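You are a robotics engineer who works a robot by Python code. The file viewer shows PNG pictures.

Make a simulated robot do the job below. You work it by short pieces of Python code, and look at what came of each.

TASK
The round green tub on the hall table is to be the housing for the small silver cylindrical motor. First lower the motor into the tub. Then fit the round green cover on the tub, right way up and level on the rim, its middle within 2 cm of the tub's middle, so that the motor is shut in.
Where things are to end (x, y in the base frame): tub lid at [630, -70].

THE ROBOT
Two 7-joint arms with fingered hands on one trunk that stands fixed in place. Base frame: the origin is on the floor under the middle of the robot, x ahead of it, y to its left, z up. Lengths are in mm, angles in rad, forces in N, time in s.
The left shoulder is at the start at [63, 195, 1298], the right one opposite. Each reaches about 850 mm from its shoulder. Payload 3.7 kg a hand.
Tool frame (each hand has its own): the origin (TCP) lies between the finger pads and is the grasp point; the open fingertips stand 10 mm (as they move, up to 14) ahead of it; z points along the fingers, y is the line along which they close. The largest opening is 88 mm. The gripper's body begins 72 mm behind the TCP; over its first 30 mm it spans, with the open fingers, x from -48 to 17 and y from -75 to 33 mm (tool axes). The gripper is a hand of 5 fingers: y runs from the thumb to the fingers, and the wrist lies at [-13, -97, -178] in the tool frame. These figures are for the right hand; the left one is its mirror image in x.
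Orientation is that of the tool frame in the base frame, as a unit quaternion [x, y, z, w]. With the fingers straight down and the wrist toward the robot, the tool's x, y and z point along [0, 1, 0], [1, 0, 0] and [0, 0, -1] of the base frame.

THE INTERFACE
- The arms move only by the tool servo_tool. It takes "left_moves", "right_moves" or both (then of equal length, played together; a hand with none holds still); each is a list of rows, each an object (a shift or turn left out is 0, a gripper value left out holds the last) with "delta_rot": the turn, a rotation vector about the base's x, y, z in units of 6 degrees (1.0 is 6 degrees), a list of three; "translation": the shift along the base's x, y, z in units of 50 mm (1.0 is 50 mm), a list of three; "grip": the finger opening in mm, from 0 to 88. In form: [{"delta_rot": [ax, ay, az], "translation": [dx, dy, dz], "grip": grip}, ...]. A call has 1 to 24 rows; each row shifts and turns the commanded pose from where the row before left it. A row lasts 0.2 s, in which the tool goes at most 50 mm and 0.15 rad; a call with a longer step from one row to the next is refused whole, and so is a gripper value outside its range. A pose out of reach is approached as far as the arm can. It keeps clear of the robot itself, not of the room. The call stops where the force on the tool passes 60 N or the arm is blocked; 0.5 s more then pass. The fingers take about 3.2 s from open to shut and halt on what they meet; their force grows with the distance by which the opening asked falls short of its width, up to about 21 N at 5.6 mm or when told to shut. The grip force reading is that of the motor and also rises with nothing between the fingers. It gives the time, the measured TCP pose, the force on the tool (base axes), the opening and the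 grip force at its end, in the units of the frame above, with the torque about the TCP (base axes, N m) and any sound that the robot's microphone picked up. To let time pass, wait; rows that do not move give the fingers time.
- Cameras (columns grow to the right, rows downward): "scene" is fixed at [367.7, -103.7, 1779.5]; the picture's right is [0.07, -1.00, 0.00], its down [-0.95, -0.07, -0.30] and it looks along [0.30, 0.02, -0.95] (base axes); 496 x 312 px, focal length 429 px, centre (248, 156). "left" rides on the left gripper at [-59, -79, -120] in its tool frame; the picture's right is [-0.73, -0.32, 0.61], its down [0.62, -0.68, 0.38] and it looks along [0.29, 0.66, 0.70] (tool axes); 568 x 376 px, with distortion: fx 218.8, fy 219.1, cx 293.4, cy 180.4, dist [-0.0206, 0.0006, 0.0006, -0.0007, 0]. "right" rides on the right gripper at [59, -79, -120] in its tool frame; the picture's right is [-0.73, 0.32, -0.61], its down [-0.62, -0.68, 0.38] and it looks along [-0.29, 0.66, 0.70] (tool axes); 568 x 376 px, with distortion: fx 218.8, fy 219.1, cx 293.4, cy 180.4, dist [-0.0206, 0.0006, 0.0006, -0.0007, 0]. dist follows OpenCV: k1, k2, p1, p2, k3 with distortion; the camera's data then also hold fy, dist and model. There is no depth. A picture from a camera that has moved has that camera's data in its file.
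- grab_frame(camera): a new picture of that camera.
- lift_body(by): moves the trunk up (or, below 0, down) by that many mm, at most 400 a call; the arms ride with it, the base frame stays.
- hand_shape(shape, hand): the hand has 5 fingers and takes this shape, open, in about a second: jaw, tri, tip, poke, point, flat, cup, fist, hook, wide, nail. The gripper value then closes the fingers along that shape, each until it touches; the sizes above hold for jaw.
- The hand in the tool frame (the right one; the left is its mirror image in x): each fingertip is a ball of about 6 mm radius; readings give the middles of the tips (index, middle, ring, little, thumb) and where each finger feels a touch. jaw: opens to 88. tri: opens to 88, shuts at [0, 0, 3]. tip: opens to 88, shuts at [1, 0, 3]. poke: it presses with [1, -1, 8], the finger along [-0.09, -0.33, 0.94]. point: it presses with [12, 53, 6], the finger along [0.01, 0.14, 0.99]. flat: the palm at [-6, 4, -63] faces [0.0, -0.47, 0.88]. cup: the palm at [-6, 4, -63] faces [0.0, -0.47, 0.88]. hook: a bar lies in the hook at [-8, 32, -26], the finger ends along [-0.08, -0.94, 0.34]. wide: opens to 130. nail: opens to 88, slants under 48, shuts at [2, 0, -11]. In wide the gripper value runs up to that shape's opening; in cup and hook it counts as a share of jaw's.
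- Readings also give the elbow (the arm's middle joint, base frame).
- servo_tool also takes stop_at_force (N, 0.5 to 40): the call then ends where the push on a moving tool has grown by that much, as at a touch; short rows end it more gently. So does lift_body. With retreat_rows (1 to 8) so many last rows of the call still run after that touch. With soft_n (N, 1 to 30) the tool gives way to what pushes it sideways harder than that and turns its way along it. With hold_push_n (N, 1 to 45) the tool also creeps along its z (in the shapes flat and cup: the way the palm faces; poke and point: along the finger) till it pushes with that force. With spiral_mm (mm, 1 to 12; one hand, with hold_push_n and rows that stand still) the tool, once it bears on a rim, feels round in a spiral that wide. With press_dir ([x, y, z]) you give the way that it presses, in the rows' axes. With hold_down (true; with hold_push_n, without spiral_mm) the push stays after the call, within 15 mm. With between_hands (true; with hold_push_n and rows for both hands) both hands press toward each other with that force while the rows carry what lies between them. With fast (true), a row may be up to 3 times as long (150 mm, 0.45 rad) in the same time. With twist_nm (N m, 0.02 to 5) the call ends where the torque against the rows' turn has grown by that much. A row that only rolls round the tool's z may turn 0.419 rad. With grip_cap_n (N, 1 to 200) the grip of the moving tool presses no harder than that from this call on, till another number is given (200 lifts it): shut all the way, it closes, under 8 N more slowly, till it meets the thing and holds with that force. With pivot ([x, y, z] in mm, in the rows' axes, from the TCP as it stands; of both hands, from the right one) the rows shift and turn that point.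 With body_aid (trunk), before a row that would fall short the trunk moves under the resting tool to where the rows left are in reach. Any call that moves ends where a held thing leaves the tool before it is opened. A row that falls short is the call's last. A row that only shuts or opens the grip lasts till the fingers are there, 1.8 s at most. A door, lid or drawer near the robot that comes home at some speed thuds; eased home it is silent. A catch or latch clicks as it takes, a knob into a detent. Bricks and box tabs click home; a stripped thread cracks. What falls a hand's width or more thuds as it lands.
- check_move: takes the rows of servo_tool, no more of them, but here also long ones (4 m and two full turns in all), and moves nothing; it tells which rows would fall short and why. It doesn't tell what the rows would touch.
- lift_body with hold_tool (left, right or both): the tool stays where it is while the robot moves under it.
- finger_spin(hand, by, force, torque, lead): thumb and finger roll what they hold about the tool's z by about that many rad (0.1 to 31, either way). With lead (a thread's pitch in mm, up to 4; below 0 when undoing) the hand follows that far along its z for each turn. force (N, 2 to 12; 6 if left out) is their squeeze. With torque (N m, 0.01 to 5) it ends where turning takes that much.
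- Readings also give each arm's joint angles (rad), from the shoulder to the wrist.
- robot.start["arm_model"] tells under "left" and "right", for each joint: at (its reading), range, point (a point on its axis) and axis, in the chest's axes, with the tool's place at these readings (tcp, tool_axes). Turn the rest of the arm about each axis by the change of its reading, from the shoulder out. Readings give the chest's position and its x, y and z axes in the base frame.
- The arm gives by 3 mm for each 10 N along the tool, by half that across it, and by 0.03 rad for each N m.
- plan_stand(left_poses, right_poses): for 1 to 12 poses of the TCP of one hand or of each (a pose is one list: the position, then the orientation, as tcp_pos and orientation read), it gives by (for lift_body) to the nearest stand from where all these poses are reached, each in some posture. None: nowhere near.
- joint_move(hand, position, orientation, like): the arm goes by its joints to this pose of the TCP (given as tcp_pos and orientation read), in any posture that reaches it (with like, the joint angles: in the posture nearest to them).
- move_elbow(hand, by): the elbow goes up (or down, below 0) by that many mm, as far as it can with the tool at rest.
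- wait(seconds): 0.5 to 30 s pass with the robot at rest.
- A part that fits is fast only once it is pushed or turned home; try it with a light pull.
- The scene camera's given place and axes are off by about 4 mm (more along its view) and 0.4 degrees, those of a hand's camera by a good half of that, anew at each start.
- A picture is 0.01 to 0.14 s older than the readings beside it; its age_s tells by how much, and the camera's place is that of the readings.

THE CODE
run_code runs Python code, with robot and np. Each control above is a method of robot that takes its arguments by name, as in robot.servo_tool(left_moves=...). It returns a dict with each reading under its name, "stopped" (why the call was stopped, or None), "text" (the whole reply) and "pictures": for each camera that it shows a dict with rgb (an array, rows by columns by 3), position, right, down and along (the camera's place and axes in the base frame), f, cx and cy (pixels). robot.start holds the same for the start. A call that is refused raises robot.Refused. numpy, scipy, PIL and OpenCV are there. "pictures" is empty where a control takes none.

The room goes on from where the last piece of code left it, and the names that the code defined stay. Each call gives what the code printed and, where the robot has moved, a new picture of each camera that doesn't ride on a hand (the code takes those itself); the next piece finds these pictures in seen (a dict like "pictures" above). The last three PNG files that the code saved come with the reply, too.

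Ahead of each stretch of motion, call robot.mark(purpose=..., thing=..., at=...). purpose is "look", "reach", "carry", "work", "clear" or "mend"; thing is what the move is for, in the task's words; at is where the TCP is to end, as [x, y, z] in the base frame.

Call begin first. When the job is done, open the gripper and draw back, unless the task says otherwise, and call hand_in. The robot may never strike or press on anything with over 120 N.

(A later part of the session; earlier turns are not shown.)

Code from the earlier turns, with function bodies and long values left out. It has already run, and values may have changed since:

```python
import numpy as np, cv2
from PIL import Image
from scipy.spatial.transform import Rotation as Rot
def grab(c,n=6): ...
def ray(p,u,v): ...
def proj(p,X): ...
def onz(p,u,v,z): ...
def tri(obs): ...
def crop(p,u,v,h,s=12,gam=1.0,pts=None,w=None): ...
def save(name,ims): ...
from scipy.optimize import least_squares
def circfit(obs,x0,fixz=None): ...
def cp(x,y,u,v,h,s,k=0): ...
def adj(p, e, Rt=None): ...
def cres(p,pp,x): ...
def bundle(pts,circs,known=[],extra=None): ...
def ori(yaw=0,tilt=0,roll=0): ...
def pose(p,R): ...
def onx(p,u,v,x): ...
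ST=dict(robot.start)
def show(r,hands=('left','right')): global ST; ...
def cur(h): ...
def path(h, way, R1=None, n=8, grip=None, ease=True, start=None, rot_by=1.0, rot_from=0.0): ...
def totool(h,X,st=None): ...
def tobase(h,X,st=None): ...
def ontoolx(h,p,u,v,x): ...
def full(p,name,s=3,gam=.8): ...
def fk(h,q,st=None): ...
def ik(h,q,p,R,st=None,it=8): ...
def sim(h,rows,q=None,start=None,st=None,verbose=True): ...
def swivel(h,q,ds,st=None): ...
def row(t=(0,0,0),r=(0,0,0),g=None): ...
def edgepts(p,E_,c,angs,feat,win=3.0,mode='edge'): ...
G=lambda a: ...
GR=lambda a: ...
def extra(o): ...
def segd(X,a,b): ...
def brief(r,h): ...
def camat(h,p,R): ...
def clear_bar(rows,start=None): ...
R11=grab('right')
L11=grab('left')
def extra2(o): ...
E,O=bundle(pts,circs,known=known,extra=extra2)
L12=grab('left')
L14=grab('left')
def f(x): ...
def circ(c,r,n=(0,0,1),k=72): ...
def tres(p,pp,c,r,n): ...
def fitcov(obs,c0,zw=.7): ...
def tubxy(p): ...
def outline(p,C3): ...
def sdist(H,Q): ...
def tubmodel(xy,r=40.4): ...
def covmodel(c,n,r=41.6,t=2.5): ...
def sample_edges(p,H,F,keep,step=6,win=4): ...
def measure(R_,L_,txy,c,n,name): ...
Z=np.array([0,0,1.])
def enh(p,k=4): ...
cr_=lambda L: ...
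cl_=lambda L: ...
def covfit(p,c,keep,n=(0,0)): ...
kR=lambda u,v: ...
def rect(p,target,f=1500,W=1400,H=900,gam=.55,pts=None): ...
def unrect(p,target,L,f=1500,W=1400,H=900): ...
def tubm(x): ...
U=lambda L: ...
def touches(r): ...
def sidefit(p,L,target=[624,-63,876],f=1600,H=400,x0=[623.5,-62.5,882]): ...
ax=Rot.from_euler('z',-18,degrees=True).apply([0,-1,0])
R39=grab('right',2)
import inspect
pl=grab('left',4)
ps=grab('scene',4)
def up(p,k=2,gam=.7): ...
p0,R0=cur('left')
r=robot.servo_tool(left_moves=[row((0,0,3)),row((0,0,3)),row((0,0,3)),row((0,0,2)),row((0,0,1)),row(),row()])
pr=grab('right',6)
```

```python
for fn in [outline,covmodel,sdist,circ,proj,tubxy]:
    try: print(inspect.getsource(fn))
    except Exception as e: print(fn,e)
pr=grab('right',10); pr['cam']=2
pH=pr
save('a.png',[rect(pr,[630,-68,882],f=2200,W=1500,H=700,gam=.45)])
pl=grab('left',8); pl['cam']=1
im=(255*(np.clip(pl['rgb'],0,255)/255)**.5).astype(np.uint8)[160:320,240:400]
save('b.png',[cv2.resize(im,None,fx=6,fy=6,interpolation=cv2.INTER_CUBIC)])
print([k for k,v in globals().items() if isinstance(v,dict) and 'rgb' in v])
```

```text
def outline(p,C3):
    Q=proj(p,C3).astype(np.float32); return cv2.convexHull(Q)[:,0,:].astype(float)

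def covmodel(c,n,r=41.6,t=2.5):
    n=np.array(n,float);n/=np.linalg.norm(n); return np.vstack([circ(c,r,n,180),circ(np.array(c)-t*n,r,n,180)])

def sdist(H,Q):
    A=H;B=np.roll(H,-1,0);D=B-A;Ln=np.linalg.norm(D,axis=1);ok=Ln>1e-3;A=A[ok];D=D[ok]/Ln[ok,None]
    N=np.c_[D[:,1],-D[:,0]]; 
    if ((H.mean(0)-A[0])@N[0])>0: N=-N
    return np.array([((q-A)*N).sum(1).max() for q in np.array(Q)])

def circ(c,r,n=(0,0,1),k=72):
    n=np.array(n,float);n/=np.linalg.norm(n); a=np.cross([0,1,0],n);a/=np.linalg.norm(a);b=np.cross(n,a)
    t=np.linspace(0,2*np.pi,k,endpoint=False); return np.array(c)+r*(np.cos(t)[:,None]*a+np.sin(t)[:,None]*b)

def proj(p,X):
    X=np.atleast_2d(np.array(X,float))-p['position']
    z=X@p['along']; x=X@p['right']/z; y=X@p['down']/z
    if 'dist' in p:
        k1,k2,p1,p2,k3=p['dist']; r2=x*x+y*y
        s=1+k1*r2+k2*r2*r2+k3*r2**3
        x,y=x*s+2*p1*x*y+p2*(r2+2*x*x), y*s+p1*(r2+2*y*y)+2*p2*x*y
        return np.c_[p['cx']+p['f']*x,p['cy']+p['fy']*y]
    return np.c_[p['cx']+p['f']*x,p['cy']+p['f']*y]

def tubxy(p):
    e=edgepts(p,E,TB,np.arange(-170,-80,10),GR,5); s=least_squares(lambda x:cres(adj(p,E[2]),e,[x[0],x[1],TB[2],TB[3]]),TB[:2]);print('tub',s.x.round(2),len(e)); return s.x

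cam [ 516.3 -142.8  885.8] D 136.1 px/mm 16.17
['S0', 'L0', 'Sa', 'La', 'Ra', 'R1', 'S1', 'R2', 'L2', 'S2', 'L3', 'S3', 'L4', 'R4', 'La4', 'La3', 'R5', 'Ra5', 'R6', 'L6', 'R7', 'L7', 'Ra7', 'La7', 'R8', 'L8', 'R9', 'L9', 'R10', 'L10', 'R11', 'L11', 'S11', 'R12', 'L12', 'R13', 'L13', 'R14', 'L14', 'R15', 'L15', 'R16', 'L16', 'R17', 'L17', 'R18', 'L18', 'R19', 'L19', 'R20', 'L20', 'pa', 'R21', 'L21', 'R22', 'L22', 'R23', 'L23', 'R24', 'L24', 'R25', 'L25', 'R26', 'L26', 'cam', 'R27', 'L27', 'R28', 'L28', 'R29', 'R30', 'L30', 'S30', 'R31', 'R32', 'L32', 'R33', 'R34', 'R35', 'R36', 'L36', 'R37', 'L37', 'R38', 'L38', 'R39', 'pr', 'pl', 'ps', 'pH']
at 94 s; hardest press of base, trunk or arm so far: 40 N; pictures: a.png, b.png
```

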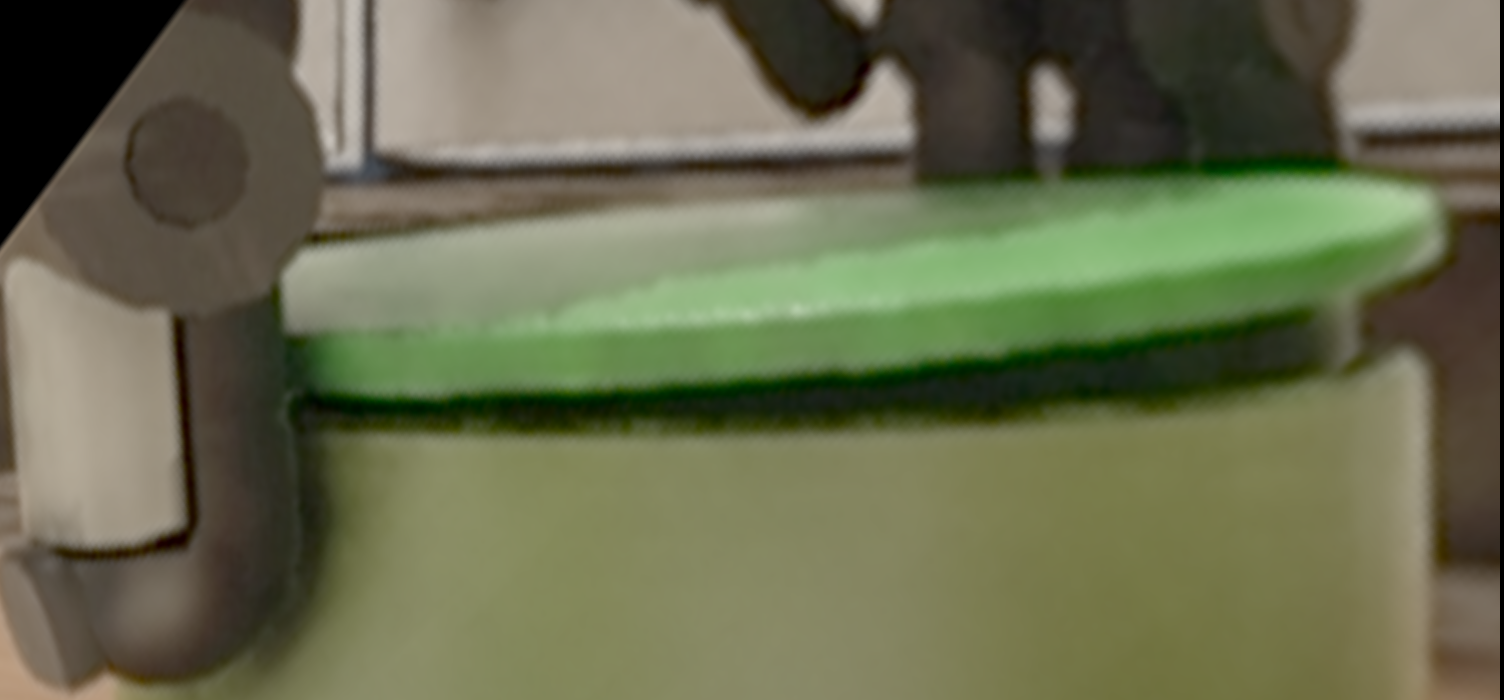

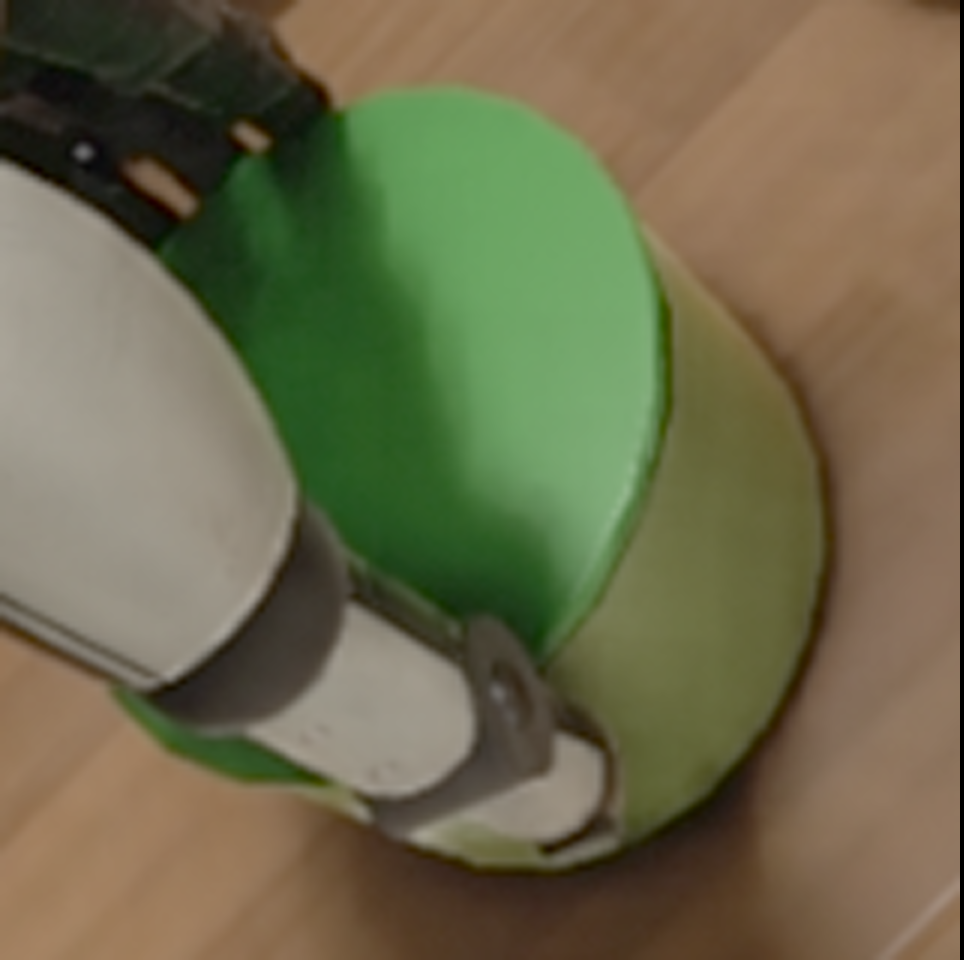

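```python
pa=adj(pH,E[2]); T=[630,-68,882]
Lc=[(330,246),(450,226),(600,207),(750,194),(900,184),(1050,176),(1200,170),(1330,171),(1400,183),(1435,197),(1446,225),(1430,258),(1380,283),(1300,305),(1200,323),(1100,341),(1000,356),(900,368),(800,378),(700,386),(600,392),(500,397),(400,397),(320,393)]
ec=unrect(pH,T,Lc,f=2200,W=1500,H=700)
sc=least_squares(lambda x:np.r_[sdist(outline(pa,covmodel(x[:3],[x[3]-1,x[4]-1,1],x[5],t=x[6])),ec),(x[5]-41.5)*5,(x[6]-2.9)*3,(x[0]-631.4)*.3,(x[1]+66.6)*.3],[631,-67,886,.9,1.02,41.5,3],diff_step=[1e-4,1e-3,1e-4,2e-3,2e-3,1e-3,1e-2])
print(sc.x.round(2),np.degrees(sc.x[3:5]-1).round(1),sc.fun.std())
er=unrect(pH,T,[(320,428),(450,434),(600,433),(750,430),(900,423),(1050,412),(1200,397),(1300,383),(1360,372),(1415,354)],f=2200,W=1500,H=700)
eo=np.vstack([unrect(pH,T,[(1428,400),(1430,550),(1431,690)],f=2200,W=1500,H=700),unrect(pH,[630,-68,862],[(275,740),(320,795),(400,838),(500,866),(600,880),(700,885),(800,881),(900,868),(1000,840),(1100,785),(1150,742),(1164,715),(270,470),(273,620)])])
def pdist(C,Q):
    return np.array([np.min(np.linalg.norm(C-q,axis=1)) for q in Q])
def res(x):
    n=np.array([x[3]-1,x[4]-1,1]);n/=np.linalg.norm(n)
    r1=sdist(outline(pa,covmodel(x[:3],n,40,t=x[5])),eo)
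    r2=sdist(outline(pa,covmodel(x[:3]+20*n,n,40,t=20)),er)
    return np.r_[r1,r2]
st=least_squares(res,[631,-67,880,.97,1.02,40],diff_step=[1e-4,1e-3,1e-4,2e-3,2e-3,1e-3])
print(st.x.round(2),np.degrees(st.x[3:5]-1).round(1),st.fun.std())
print('thumb tip',tobase('left',[0,-45.1,2.7]).round(1),'touch',tobase('left',[0.4,-40.7,-6.2]).round(1))
print([tobase('left',t).round(1) for t in [[-4.6, 41.6, 2.0], [8.9, 42.7, 2.8], [22.3, 39.2, -0.5]]])
```

```text
[ 6.3281e+02 -6.6430e+01  8.8905e+02  8.6000e-01  1.0100e+00  4.1490e+01
  2.8400e+00] [-7.9  0.6] 0.2662796849454997
[632.31 -67.14 881.8    0.94   1.    40.64] [-3.7 -0.2] 0.47369064972362407
thumb tip [588.4 -60.9 869.5] touch [590.8 -60.6 879.1]
[array([668.9, -86. , 890.4]), array([673.6, -73.4, 889.1]), array([673. , -59.2, 890.8])]
at 94 s; hardest press of base, trunk or arm so far: 40 N; pictures: none, as the robot has not moved
```

```python
p0,R0=cur('left')
robot.mark(purpose='mend',thing='round green cover',at=[630,-72,877])
piv=[float(a) for a in np.array([633.5,-66.5,879])-p0]
rows=[row((-.5,-.3,-2.5),(0.2,1.3,0)),row((-.5,-.3,-2.8),(0.2,1.4,0)),row((-.3,-.2,-2.2),(0.2,1.4,0)),row((0,0,0),(0,2,0)),row((0,0,0.5),(0,1.8,0)),row((0,0,2)),row((0,0,2)),row(),row()]
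r=robot.servo_tool(left_moves=rows,pivot=piv)
brief(r,'left')
pr=grab('right',8); pr['cam']=2
save('a.png',[rect(pr,[630,-68,862],f=1500,W=1400,H=1000)])
```

```text
time: 95.9
left_tcp_pos: [629.6, -73.0, 880.2]
left_orientation: [0.787, 0.613, 0.001, 0.062]
left_wrist_force: [-0.7, 0.0, -0.9]
left_mean force: [0.09, 0.18, -0.92]
left_wrist_torque: [-0.01, -0.02, 0.02]
left_finger_gap: 79.1
left_gripper_force: 13.9
left_shape: wide
left_fingertips: [[-3.4, 45.3, 2.9], [9.1, 47.0, 4.1], [22.4, 42.7, 1.1], [36.0, 39.6, -12.1], [-1.1, -45.7, 2.7]]
left_touch: [[-3.7, 41.2, 2.8], [8.3, 42.3, 3.2], [22.1, 39.3, -0.5], -, [-1.0, -40.5, -5.9]]
left_joint angles: [1.4, 0.276, -1.117, 1.948, 0.398, -1.573, 1.052]
left_elbow: [452.4, 261.3, 937.6]
left joints allow a turn about the tool's z of: [3.84, -0.698]
chest position: [167.5, -0.0, 1131.5]
hardest press of base, trunk or arm so far: 40 N
stops so far: 2
other elbow [187.8, -273.0, 797.1]

cam [ 516.3 -142.9  885.7] D 136.1 px/mm 11.02
at 96 s; hardest press of base, trunk or arm so far: 40 N; pictures: scene, a.png
```

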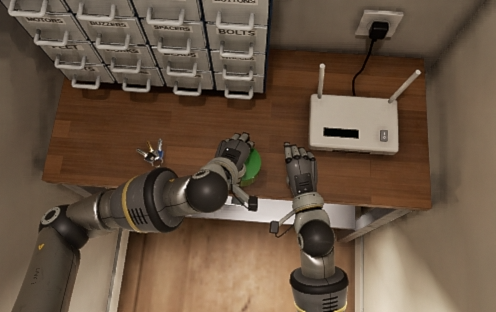

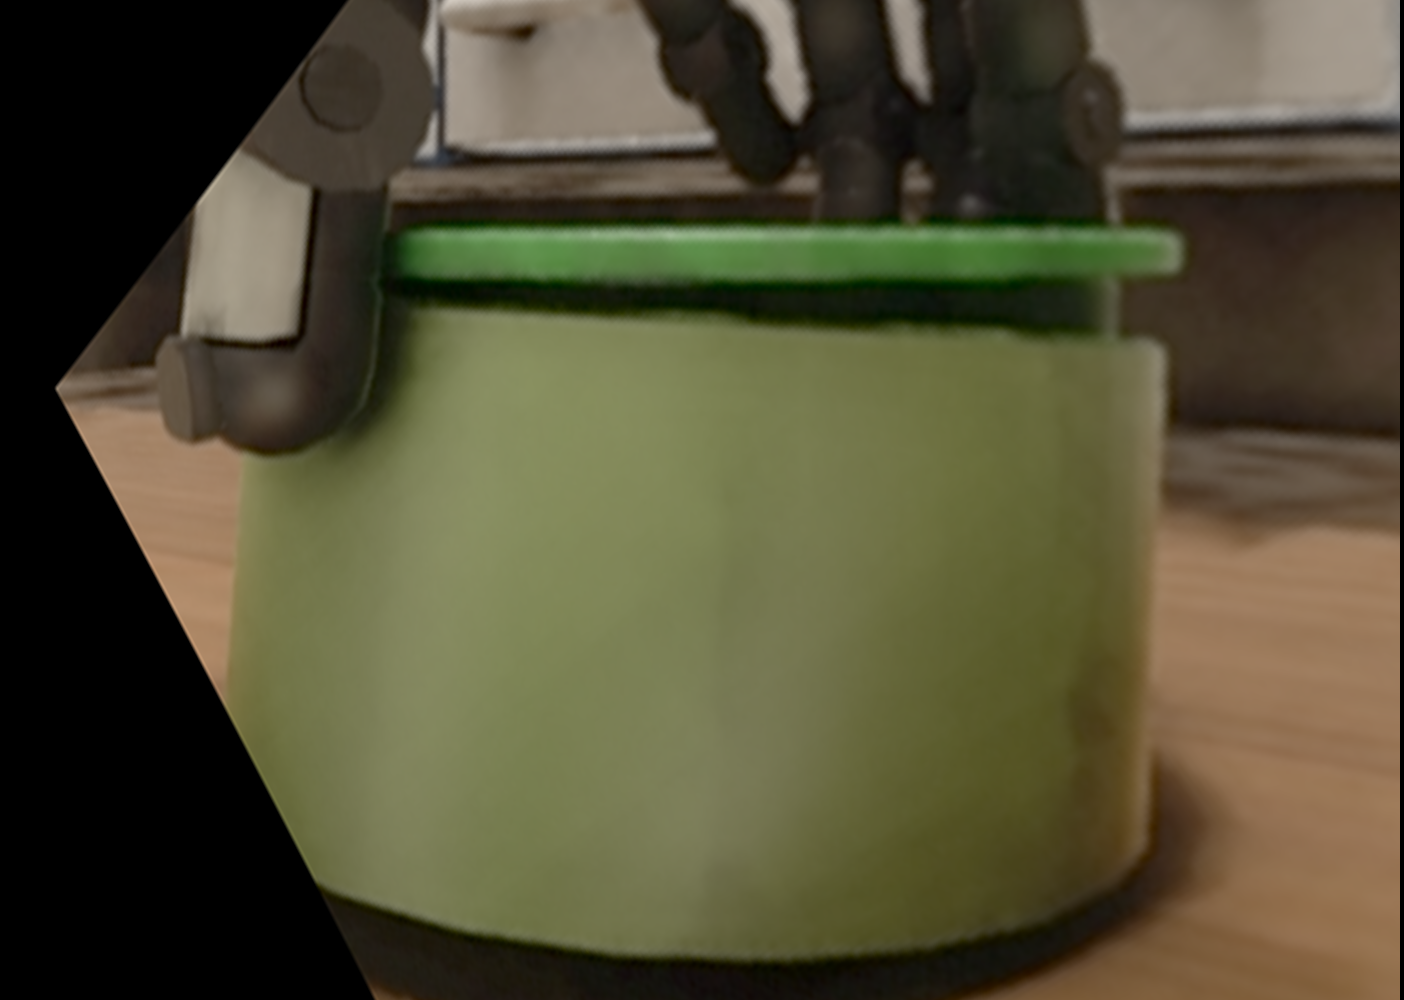

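```python
robot.mark(purpose='work',thing='round green cover',at=[630,-73,873])
r=robot.servo_tool(left_moves=[row((0,0,-2)),row((0,0,-2)),row((0,0,-2)),row((0,0,-1.5)),row((0,0,-1.5)),row((0,0,-1)),row(),row(),row()],stop_at_force=9)
brief(r,'left')
pr=grab('right',8); pr['cam']=2
save('a.png',[rect(pr,[630,-68,862],f=1500,W=1400,H=1000)])
```

```text
time: 97.8
left_tcp_pos: [629.9, -73.1, 873.9]
left_orientation: [0.787, 0.613, 0.002, 0.065]
left_wrist_force: [-0.3, -0.2, 5.4]
left_mean force: [-0.79, 0.7, 5.32]
left_wrist_torque: [-0.04, -0.05, 0.02]
left_finger_gap: 78.7
left_gripper_force: 13.8
left_shape: wide
left_fingertips: [[-4.3, 45.1, 3.1], [9.6, 44.1, 3.4], [22.6, 42.7, 0.1], [36.0, 39.6, -12.1], [1.2, -46.8, 2.1]]
left_touch: [[-5.1, 41.1, -3.6], [9.0, 41.7, -0.9], [22.4, 39.1, -2.3], -, [0.1, -40.4, -5.9]]
left_joint angles: [1.386, 0.279, -1.124, 1.943, 0.38, -1.552, 1.052]
left_elbow: [451.8, 260.5, 934.0]
left joints allow a turn about the tool's z of: [3.84, -0.698]
chest position: [166.9, 0.1, 1131.7]
hardest press of base, trunk or arm so far: 40 N
stops so far: 2
other elbow [187.8, -273.0, 797.1]

cam [ 515.9 -142.8  885.6] D 136.4 px/mm 11.0
at 98 s; hardest press of base, trunk or arm so far: 40 N; pictures: scene, a.png
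```

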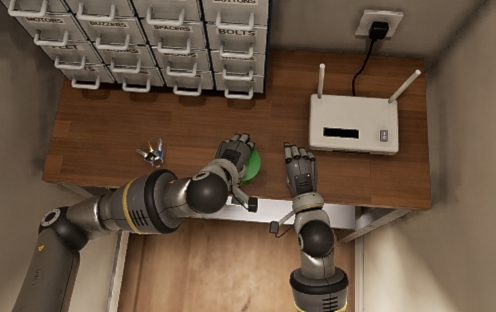

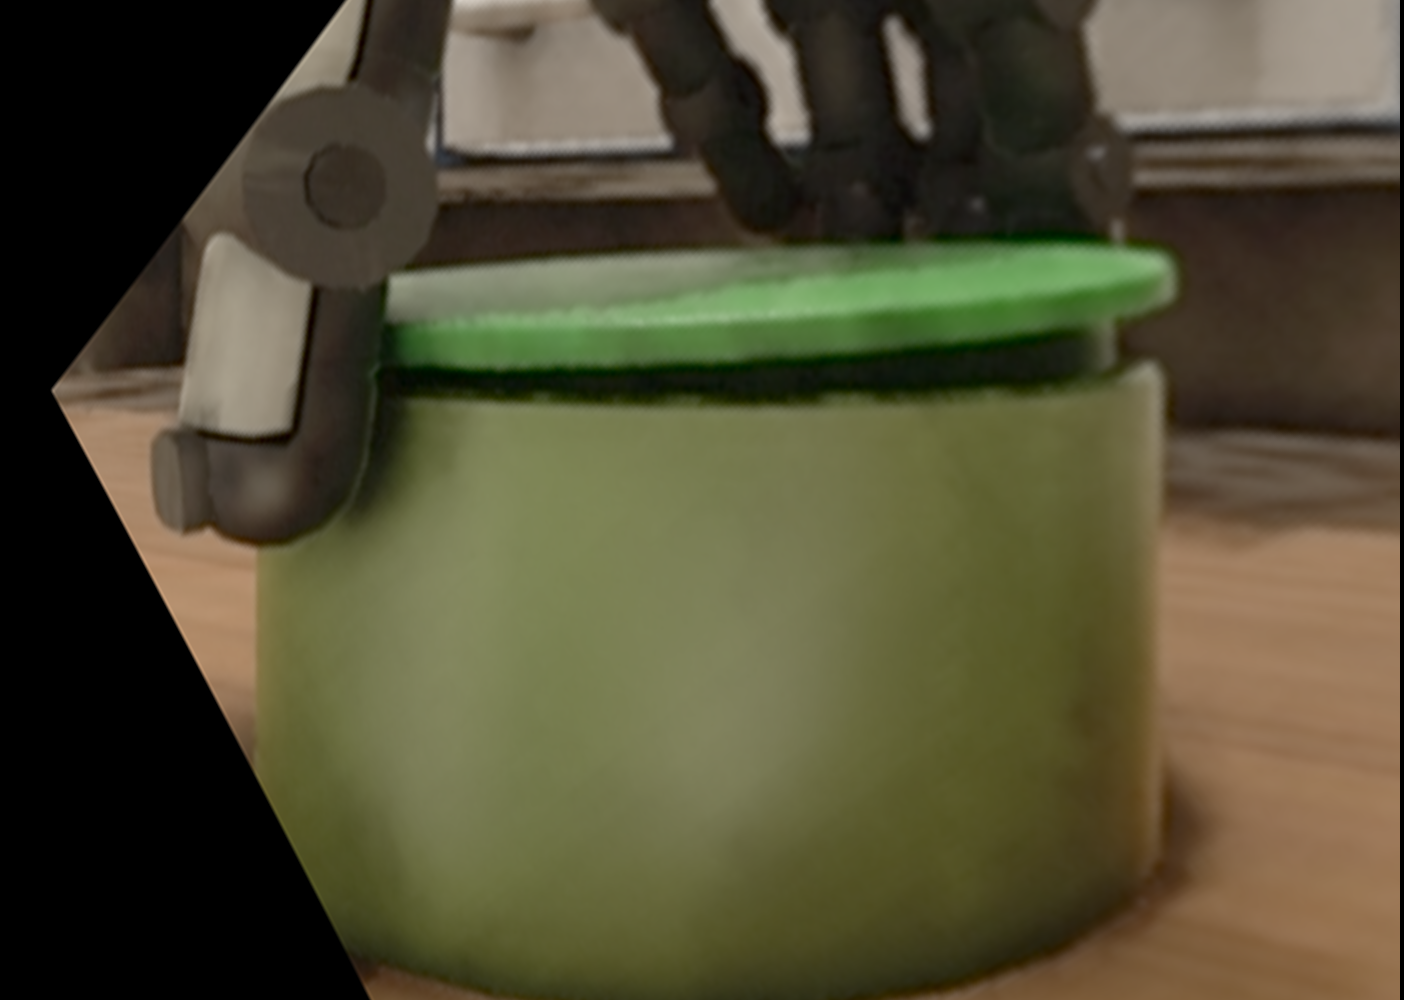

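```python
pJ=pr
names=['R1','R2','L2','L3','L4','R4','R5','R6','L6','R7','L7','R8','L8','R9','L9','R10','L10','R11','L11','R12','L12','R13','L13','R14','L14']
ims=[]
for k in names:
    p=globals()[k]; im=cv2.resize((255*(np.clip(p['rgb'],0,255)/255)**.7).astype(np.uint8),(312,207),interpolation=cv2.INTER_AREA).copy()
    cv2.putText(im,k,(5,20),0,.7,(255,255,0),2); ims.append(im); print(k,np.round(p['position']))
Image.fromarray(np.vstack([np.hstack(ims[i:i+5]) for i in range(0,25,5)])).save('a.png')
```

```text
R1 [ 410. -282. 1254.]
R2 [ 616. -109. 1037.]
L2 [ 544.   91. 1098.]
L3 [ 551.   76. 1085.]
L4 [ 594.   34. 1054.]
R4 [ 614. -110. 1038.]
R5 [ 701. -101.  976.]
R6 [ 701. -106.  957.]
L6 [ 594.   34. 1054.]
R7 [ 530.  -15. 1002.]
L7 [ 594.   34. 1054.]
R8 [529. -15. 959.]
L8 [ 594.   34. 1054.]
R9 [ 560. -174. 1044.]
L9 [ 594.   34. 1054.]
R10 [ 560. -173. 1044.]
L10 [620.  16. 971.]
R11 [ 560. -173. 1044.]
L11 [518.   2. 963.]
R12 [ 560. -173. 1044.]
L12 [602.  -4. 972.]
R13 [ 560. -173. 1044.]
L13 [604.  -7. 961.]
R14 [ 560. -173. 1044.]
L14 [604.  -8. 958.]
at 98 s; hardest press of base, trunk or arm so far: 40 N; pictures: a.png
```

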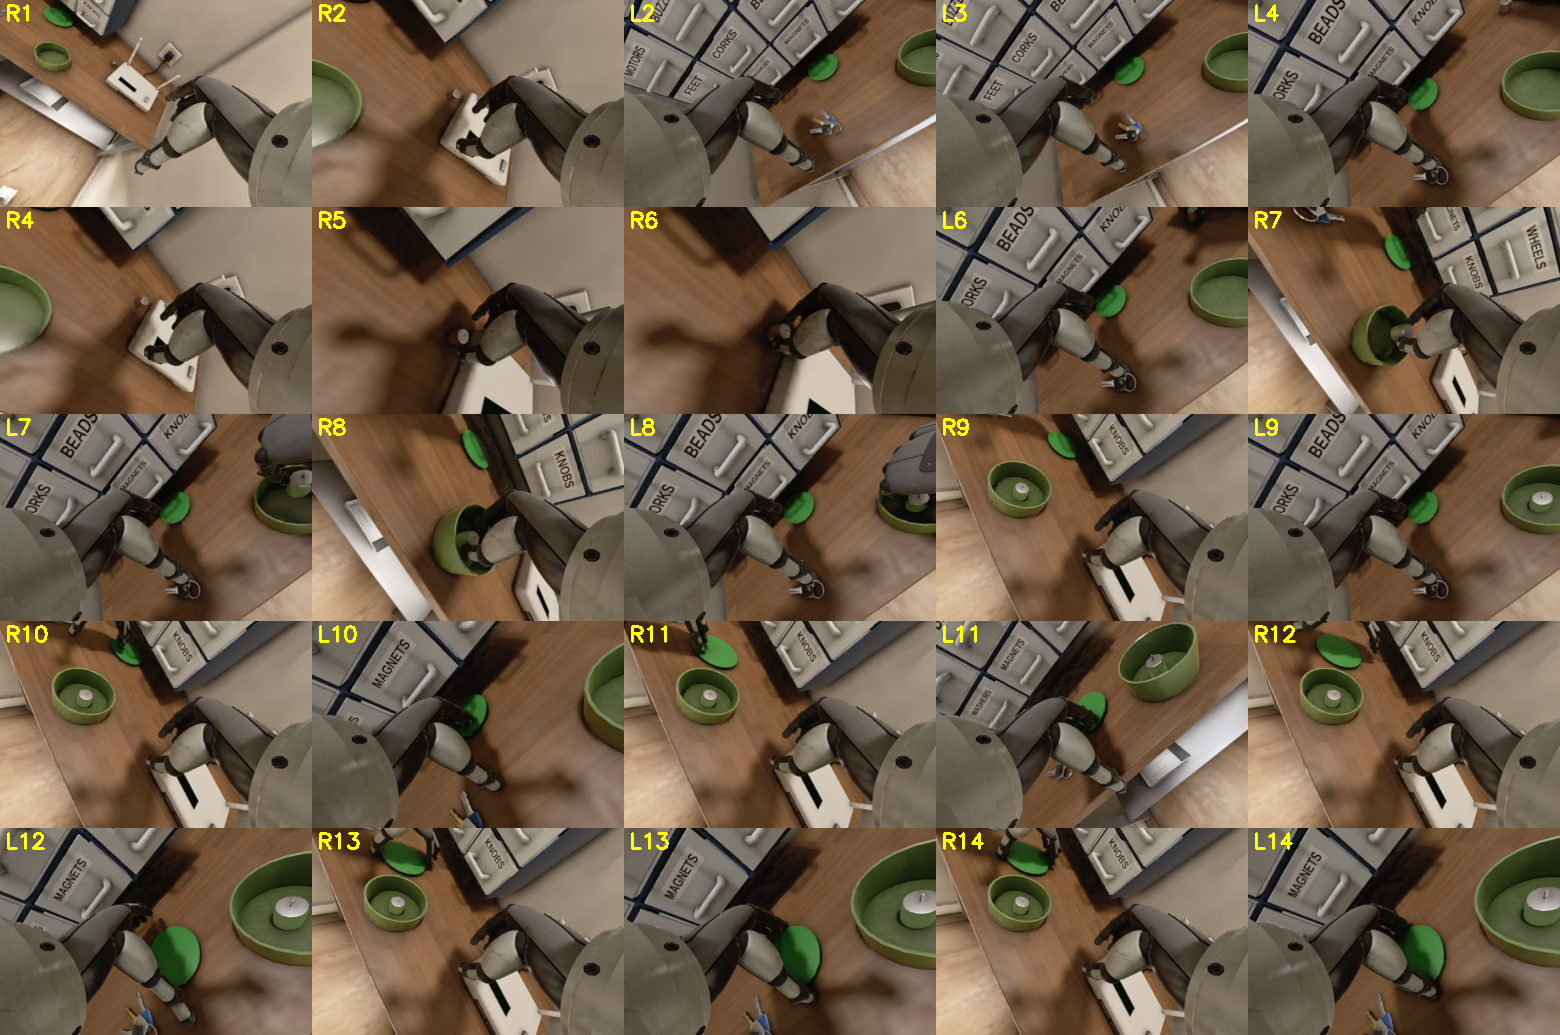

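```python
def look(p,cam,target,mm=100,W=750,gam=.6):
    pa=adj(p,E[cam]); a=np.array(target,float)-pa['position']; D=np.linalg.norm(a); a/=D; rt=np.cross(a,Z); rt/=np.linalg.norm(rt); dn=np.cross(a,rt)
    f=D*W/mm
    U,V=np.meshgrid(np.arange(W)-W/2,np.arange(W)-W/2)
    X=pa['position']+D*(a+U.ravel()[:,None]/f*rt+V.ravel()[:,None]/f*dn)
    Q=proj(pa,X).astype(np.float32)
    im=cv2.remap((255*(np.clip(p['rgb'],0,255)/255)**gam).astype(np.float32),Q[:,0].reshape(W,W),Q[:,1].reshape(W,W),cv2.INTER_CUBIC)
    return dict(rgb=np.clip(im,0,255).astype(np.uint8).copy(),position=pa['position'],right=rt,down=dn,along=a,f=f,cx=W/2,cy=W/2)
VV=[look(L11,1,[634,-66,864]),look(L12,1,[634,-66,864]),look(R11,2,[634,-66,864]),look(L14,1,[634,-66,864])]
save('a.png',[VV[0]['rgb'],VV[1]['rgb']]); save('b.png',[VV[2]['rgb'],VV[3]['rgb']])
```

```text
at 98 s; hardest press of base, trunk or arm so far: 40 N; pictures: a.png, b.png
```

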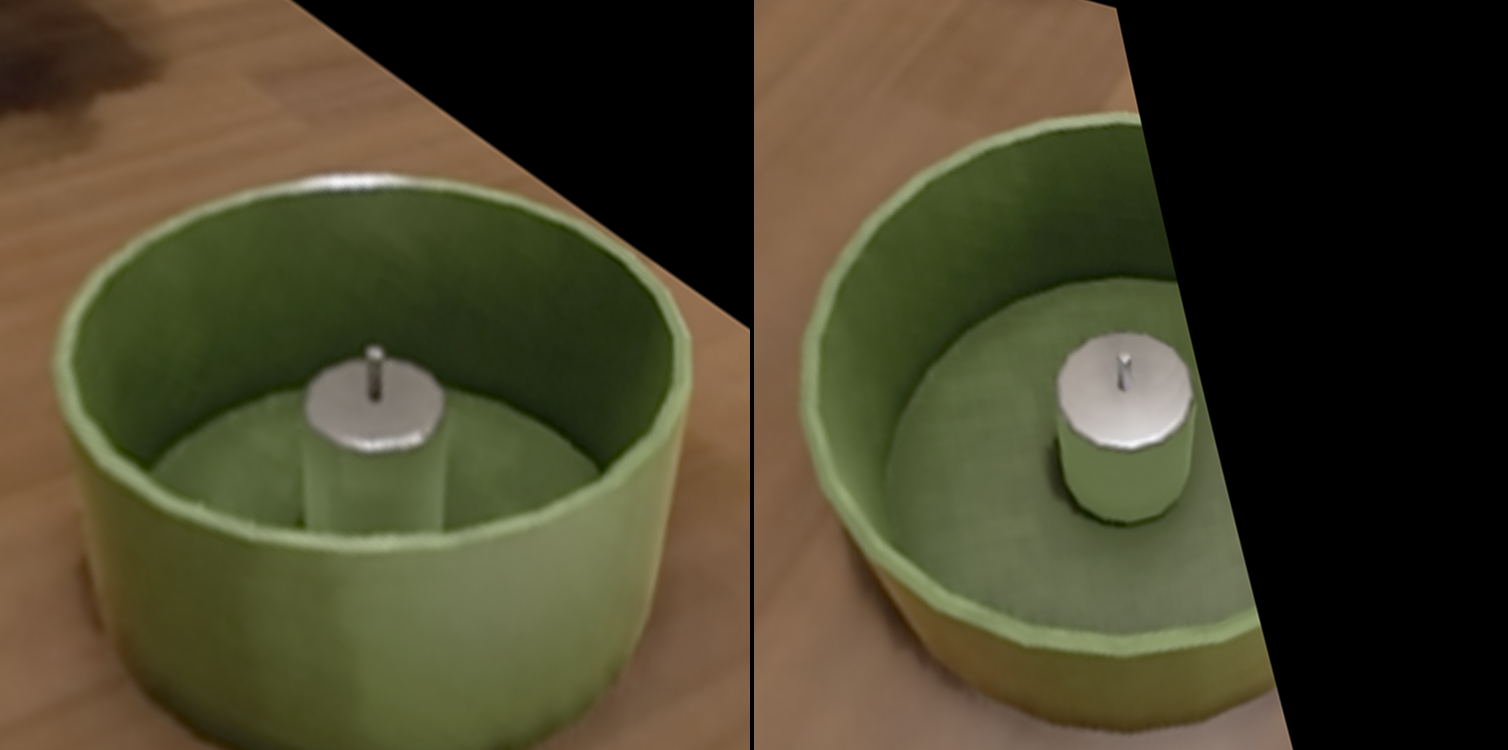

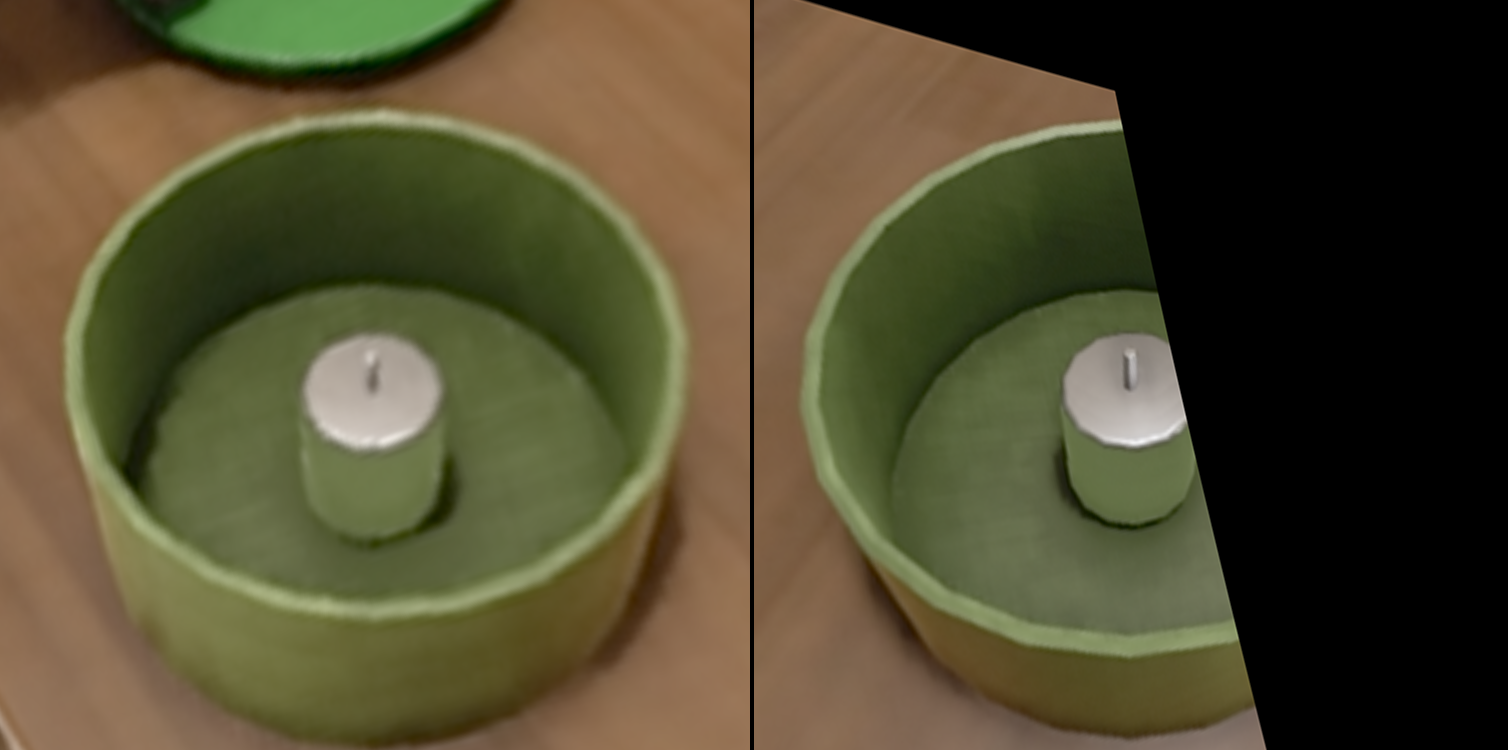

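```python
ims=[]
for k in ['R%d'%i for i in range(24,40)]+['pH','pJ']:
    p=globals()[k]; p['cam']=2; print(k,end=' ')
    im=rect(p,[627,-65,876],f=760,W=740,H=200); cv2.putText(im,k,(5,20),0,.7,(255,255,0),2); ims.append(im)
Image.fromarray(np.vstack([np.hstack(ims[i:i+2]) for i in range(0,10,2)])).save('a.png')
Image.fromarray(np.vstack([np.hstack(ims[i:i+2]) for i in range(10,18,2)])).save('b.png')
```

```text
R24 cam [ 563.9 -167.2 1042.9] D 120.1 px/mm 6.33
R25 cam [ 562.5 -168.7 1043.3] D 122.1 px/mm 6.23
R26 cam [ 564.1 -167.6 1042.6] D 120.3 px/mm 6.32
R27 cam [ 516.  -143.1  884.9] D 135.7 px/mm 5.6
R28 cam [ 516.  -143.2  884.8] D 135.7 px/mm 5.6
R29 cam [ 515.8 -143.1  884.8] D 135.8 px/mm 5.59
R30 cam [ 516.  -143.1  884.9] D 135.7 px/mm 5.6
R31 cam [ 515.9 -143.2  884.7] D 135.8 px/mm 5.6
R32 cam [ 515.9 -143.1  884.9] D 135.8 px/mm 5.6
R33 cam [ 513.2 -141.8  885. ] D 137.3 px/mm 5.54
R34 cam [ 514.1 -142.9  884.8] D 137.1 px/mm 5.54
R35 cam [ 515.6 -143.   887.2] D 136.0 px/mm 5.59
R36 cam [ 516.3 -142.8  885.9] D 135.3 px/mm 5.62
R37 cam [ 516.3 -142.8  885.5] D 135.3 px/mm 5.62
R38 cam [ 516.3 -142.9  885.6] D 135.3 px/mm 5.62
R39 cam [ 515.9 -142.8  885.6] D 135.6 px/mm 5.61
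pH cam [ 516.3 -142.8  885.8] D 135.3 px/mm 5.62
pJ cam [ 515.9 -142.8  885.6] D 135.6 px/mm 5.61
at 98 s; hardest press of base, trunk or arm so far: 40 N; pictures: a.png, b.png
```

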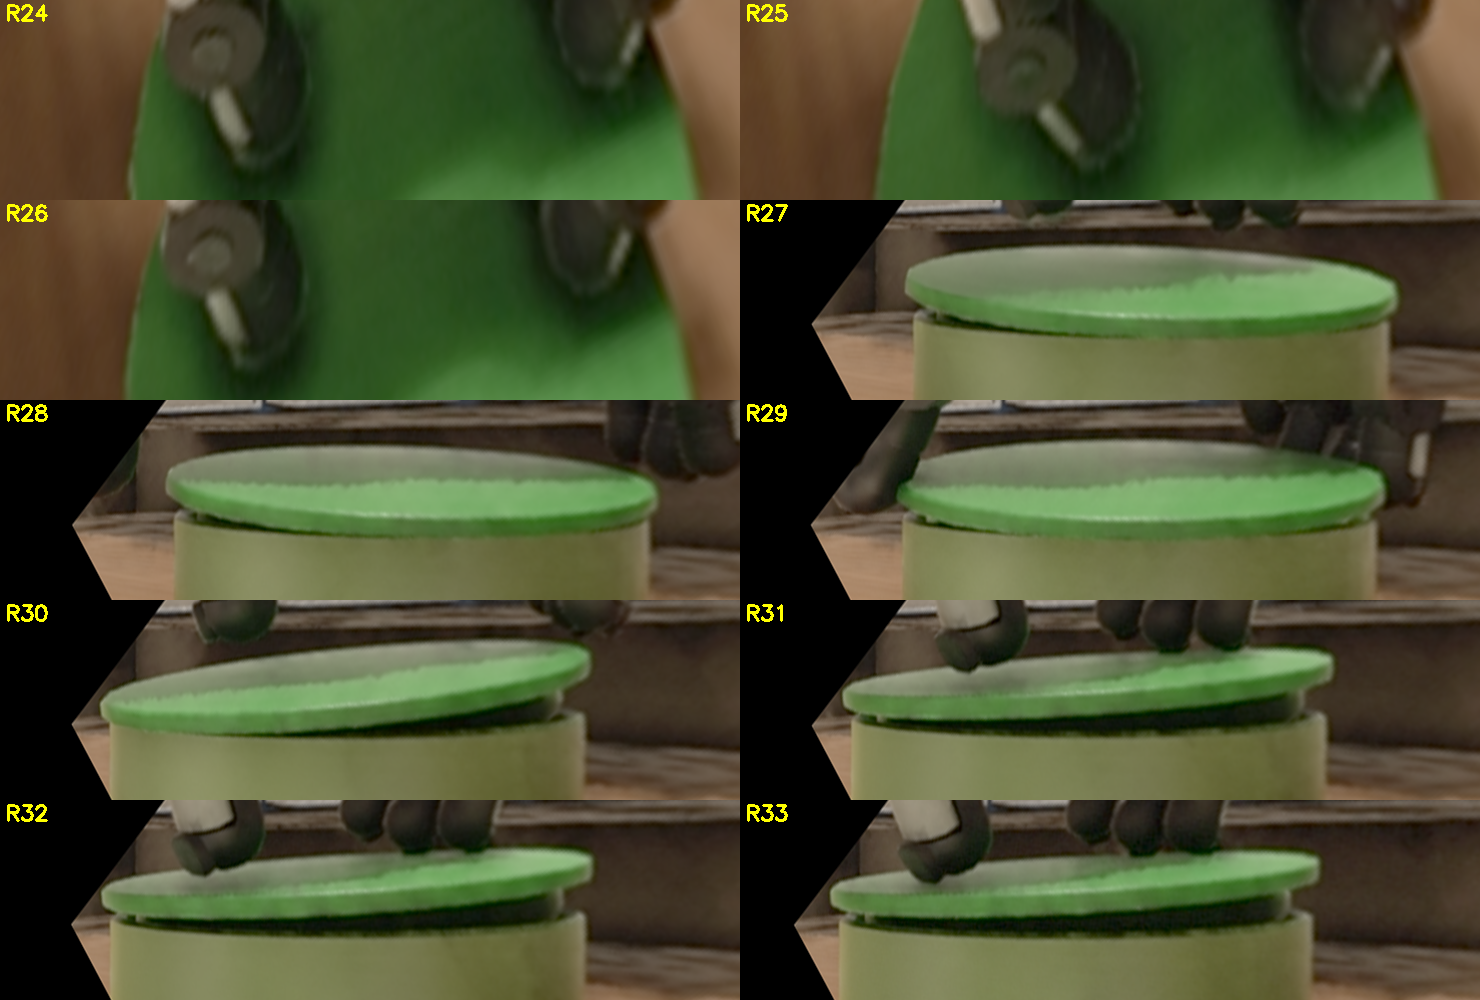

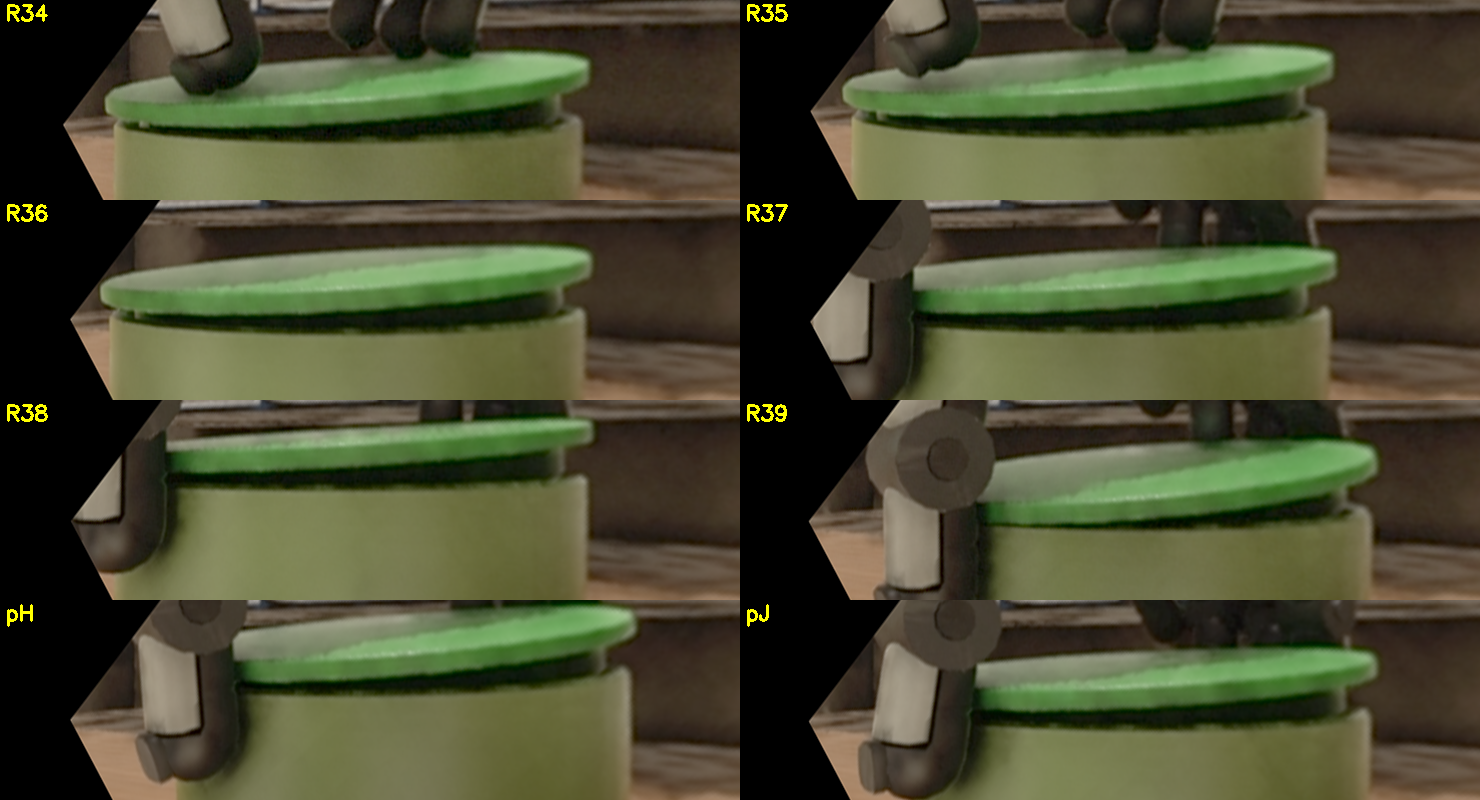

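```python
ims=[]
for k,t in [('R30',[634,-99,877]),('R36',[634,-99,877]),('R39',[640,-104,877])]:
    ims.append(rect(globals()[k],t,f=3000,W=500,H=500,gam=.4))
save('a.png',ims)
names=['R15','L15','R16','L16','R17','L17','R18','L18','R19','L19','R20','L20','R21','L21','R22','L22','R23','L23','R24','L24']
ims=[]
for k in names:
    p=globals()[k]; im=cv2.resize((255*(np.clip(p['rgb'],0,255)/255)**.7).astype(np.uint8),(390,258),interpolation=cv2.INTER_AREA).copy()
    cv2.putText(im,k,(5,20),0,.7,(255,255,0),2); ims.append(im); print(k,np.round(p['position']))
Image.fromarray(np.vstack([np.hstack(ims[i:i+4]) for i in range(0,20,4)])).save('b.png')
```

```text
cam [ 516.  -143.1  884.9] D 125.9 px/mm 23.82
cam [ 516.3 -142.8  885.9] D 125.5 px/mm 23.9
cam [ 515.9 -142.8  885.6] D 130.0 px/mm 23.08
R15 [ 560. -173. 1044.]
L15 [ 539. -101. 1007.]
R16 [ 560. -173. 1044.]
L16 [ 537. -115.  997.]
R17 [ 560. -173. 1044.]
L17 [ 535. -115.  992.]
R18 [ 560. -173. 1044.]
L18 [ 534. -115.  991.]
R19 [ 560. -173. 1044.]
L19 [ 531. -122.  990.]
R20 [ 560. -173. 1044.]
L20 [ 535. -113.  997.]
R21 [ 560. -173. 1044.]
L21 [ 535. -113.  995.]
R22 [ 560. -173. 1044.]
L22 [ 504.  -69. 1002.]
R23 [ 560. -173. 1044.]
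L23 [ 538. -102. 1014.]
R24 [ 559. -172. 1044.]
L24 [ 537. -103. 1007.]
at 98 s; hardest press of base, trunk or arm so far: 40 N; pictures: a.png, b.png
```

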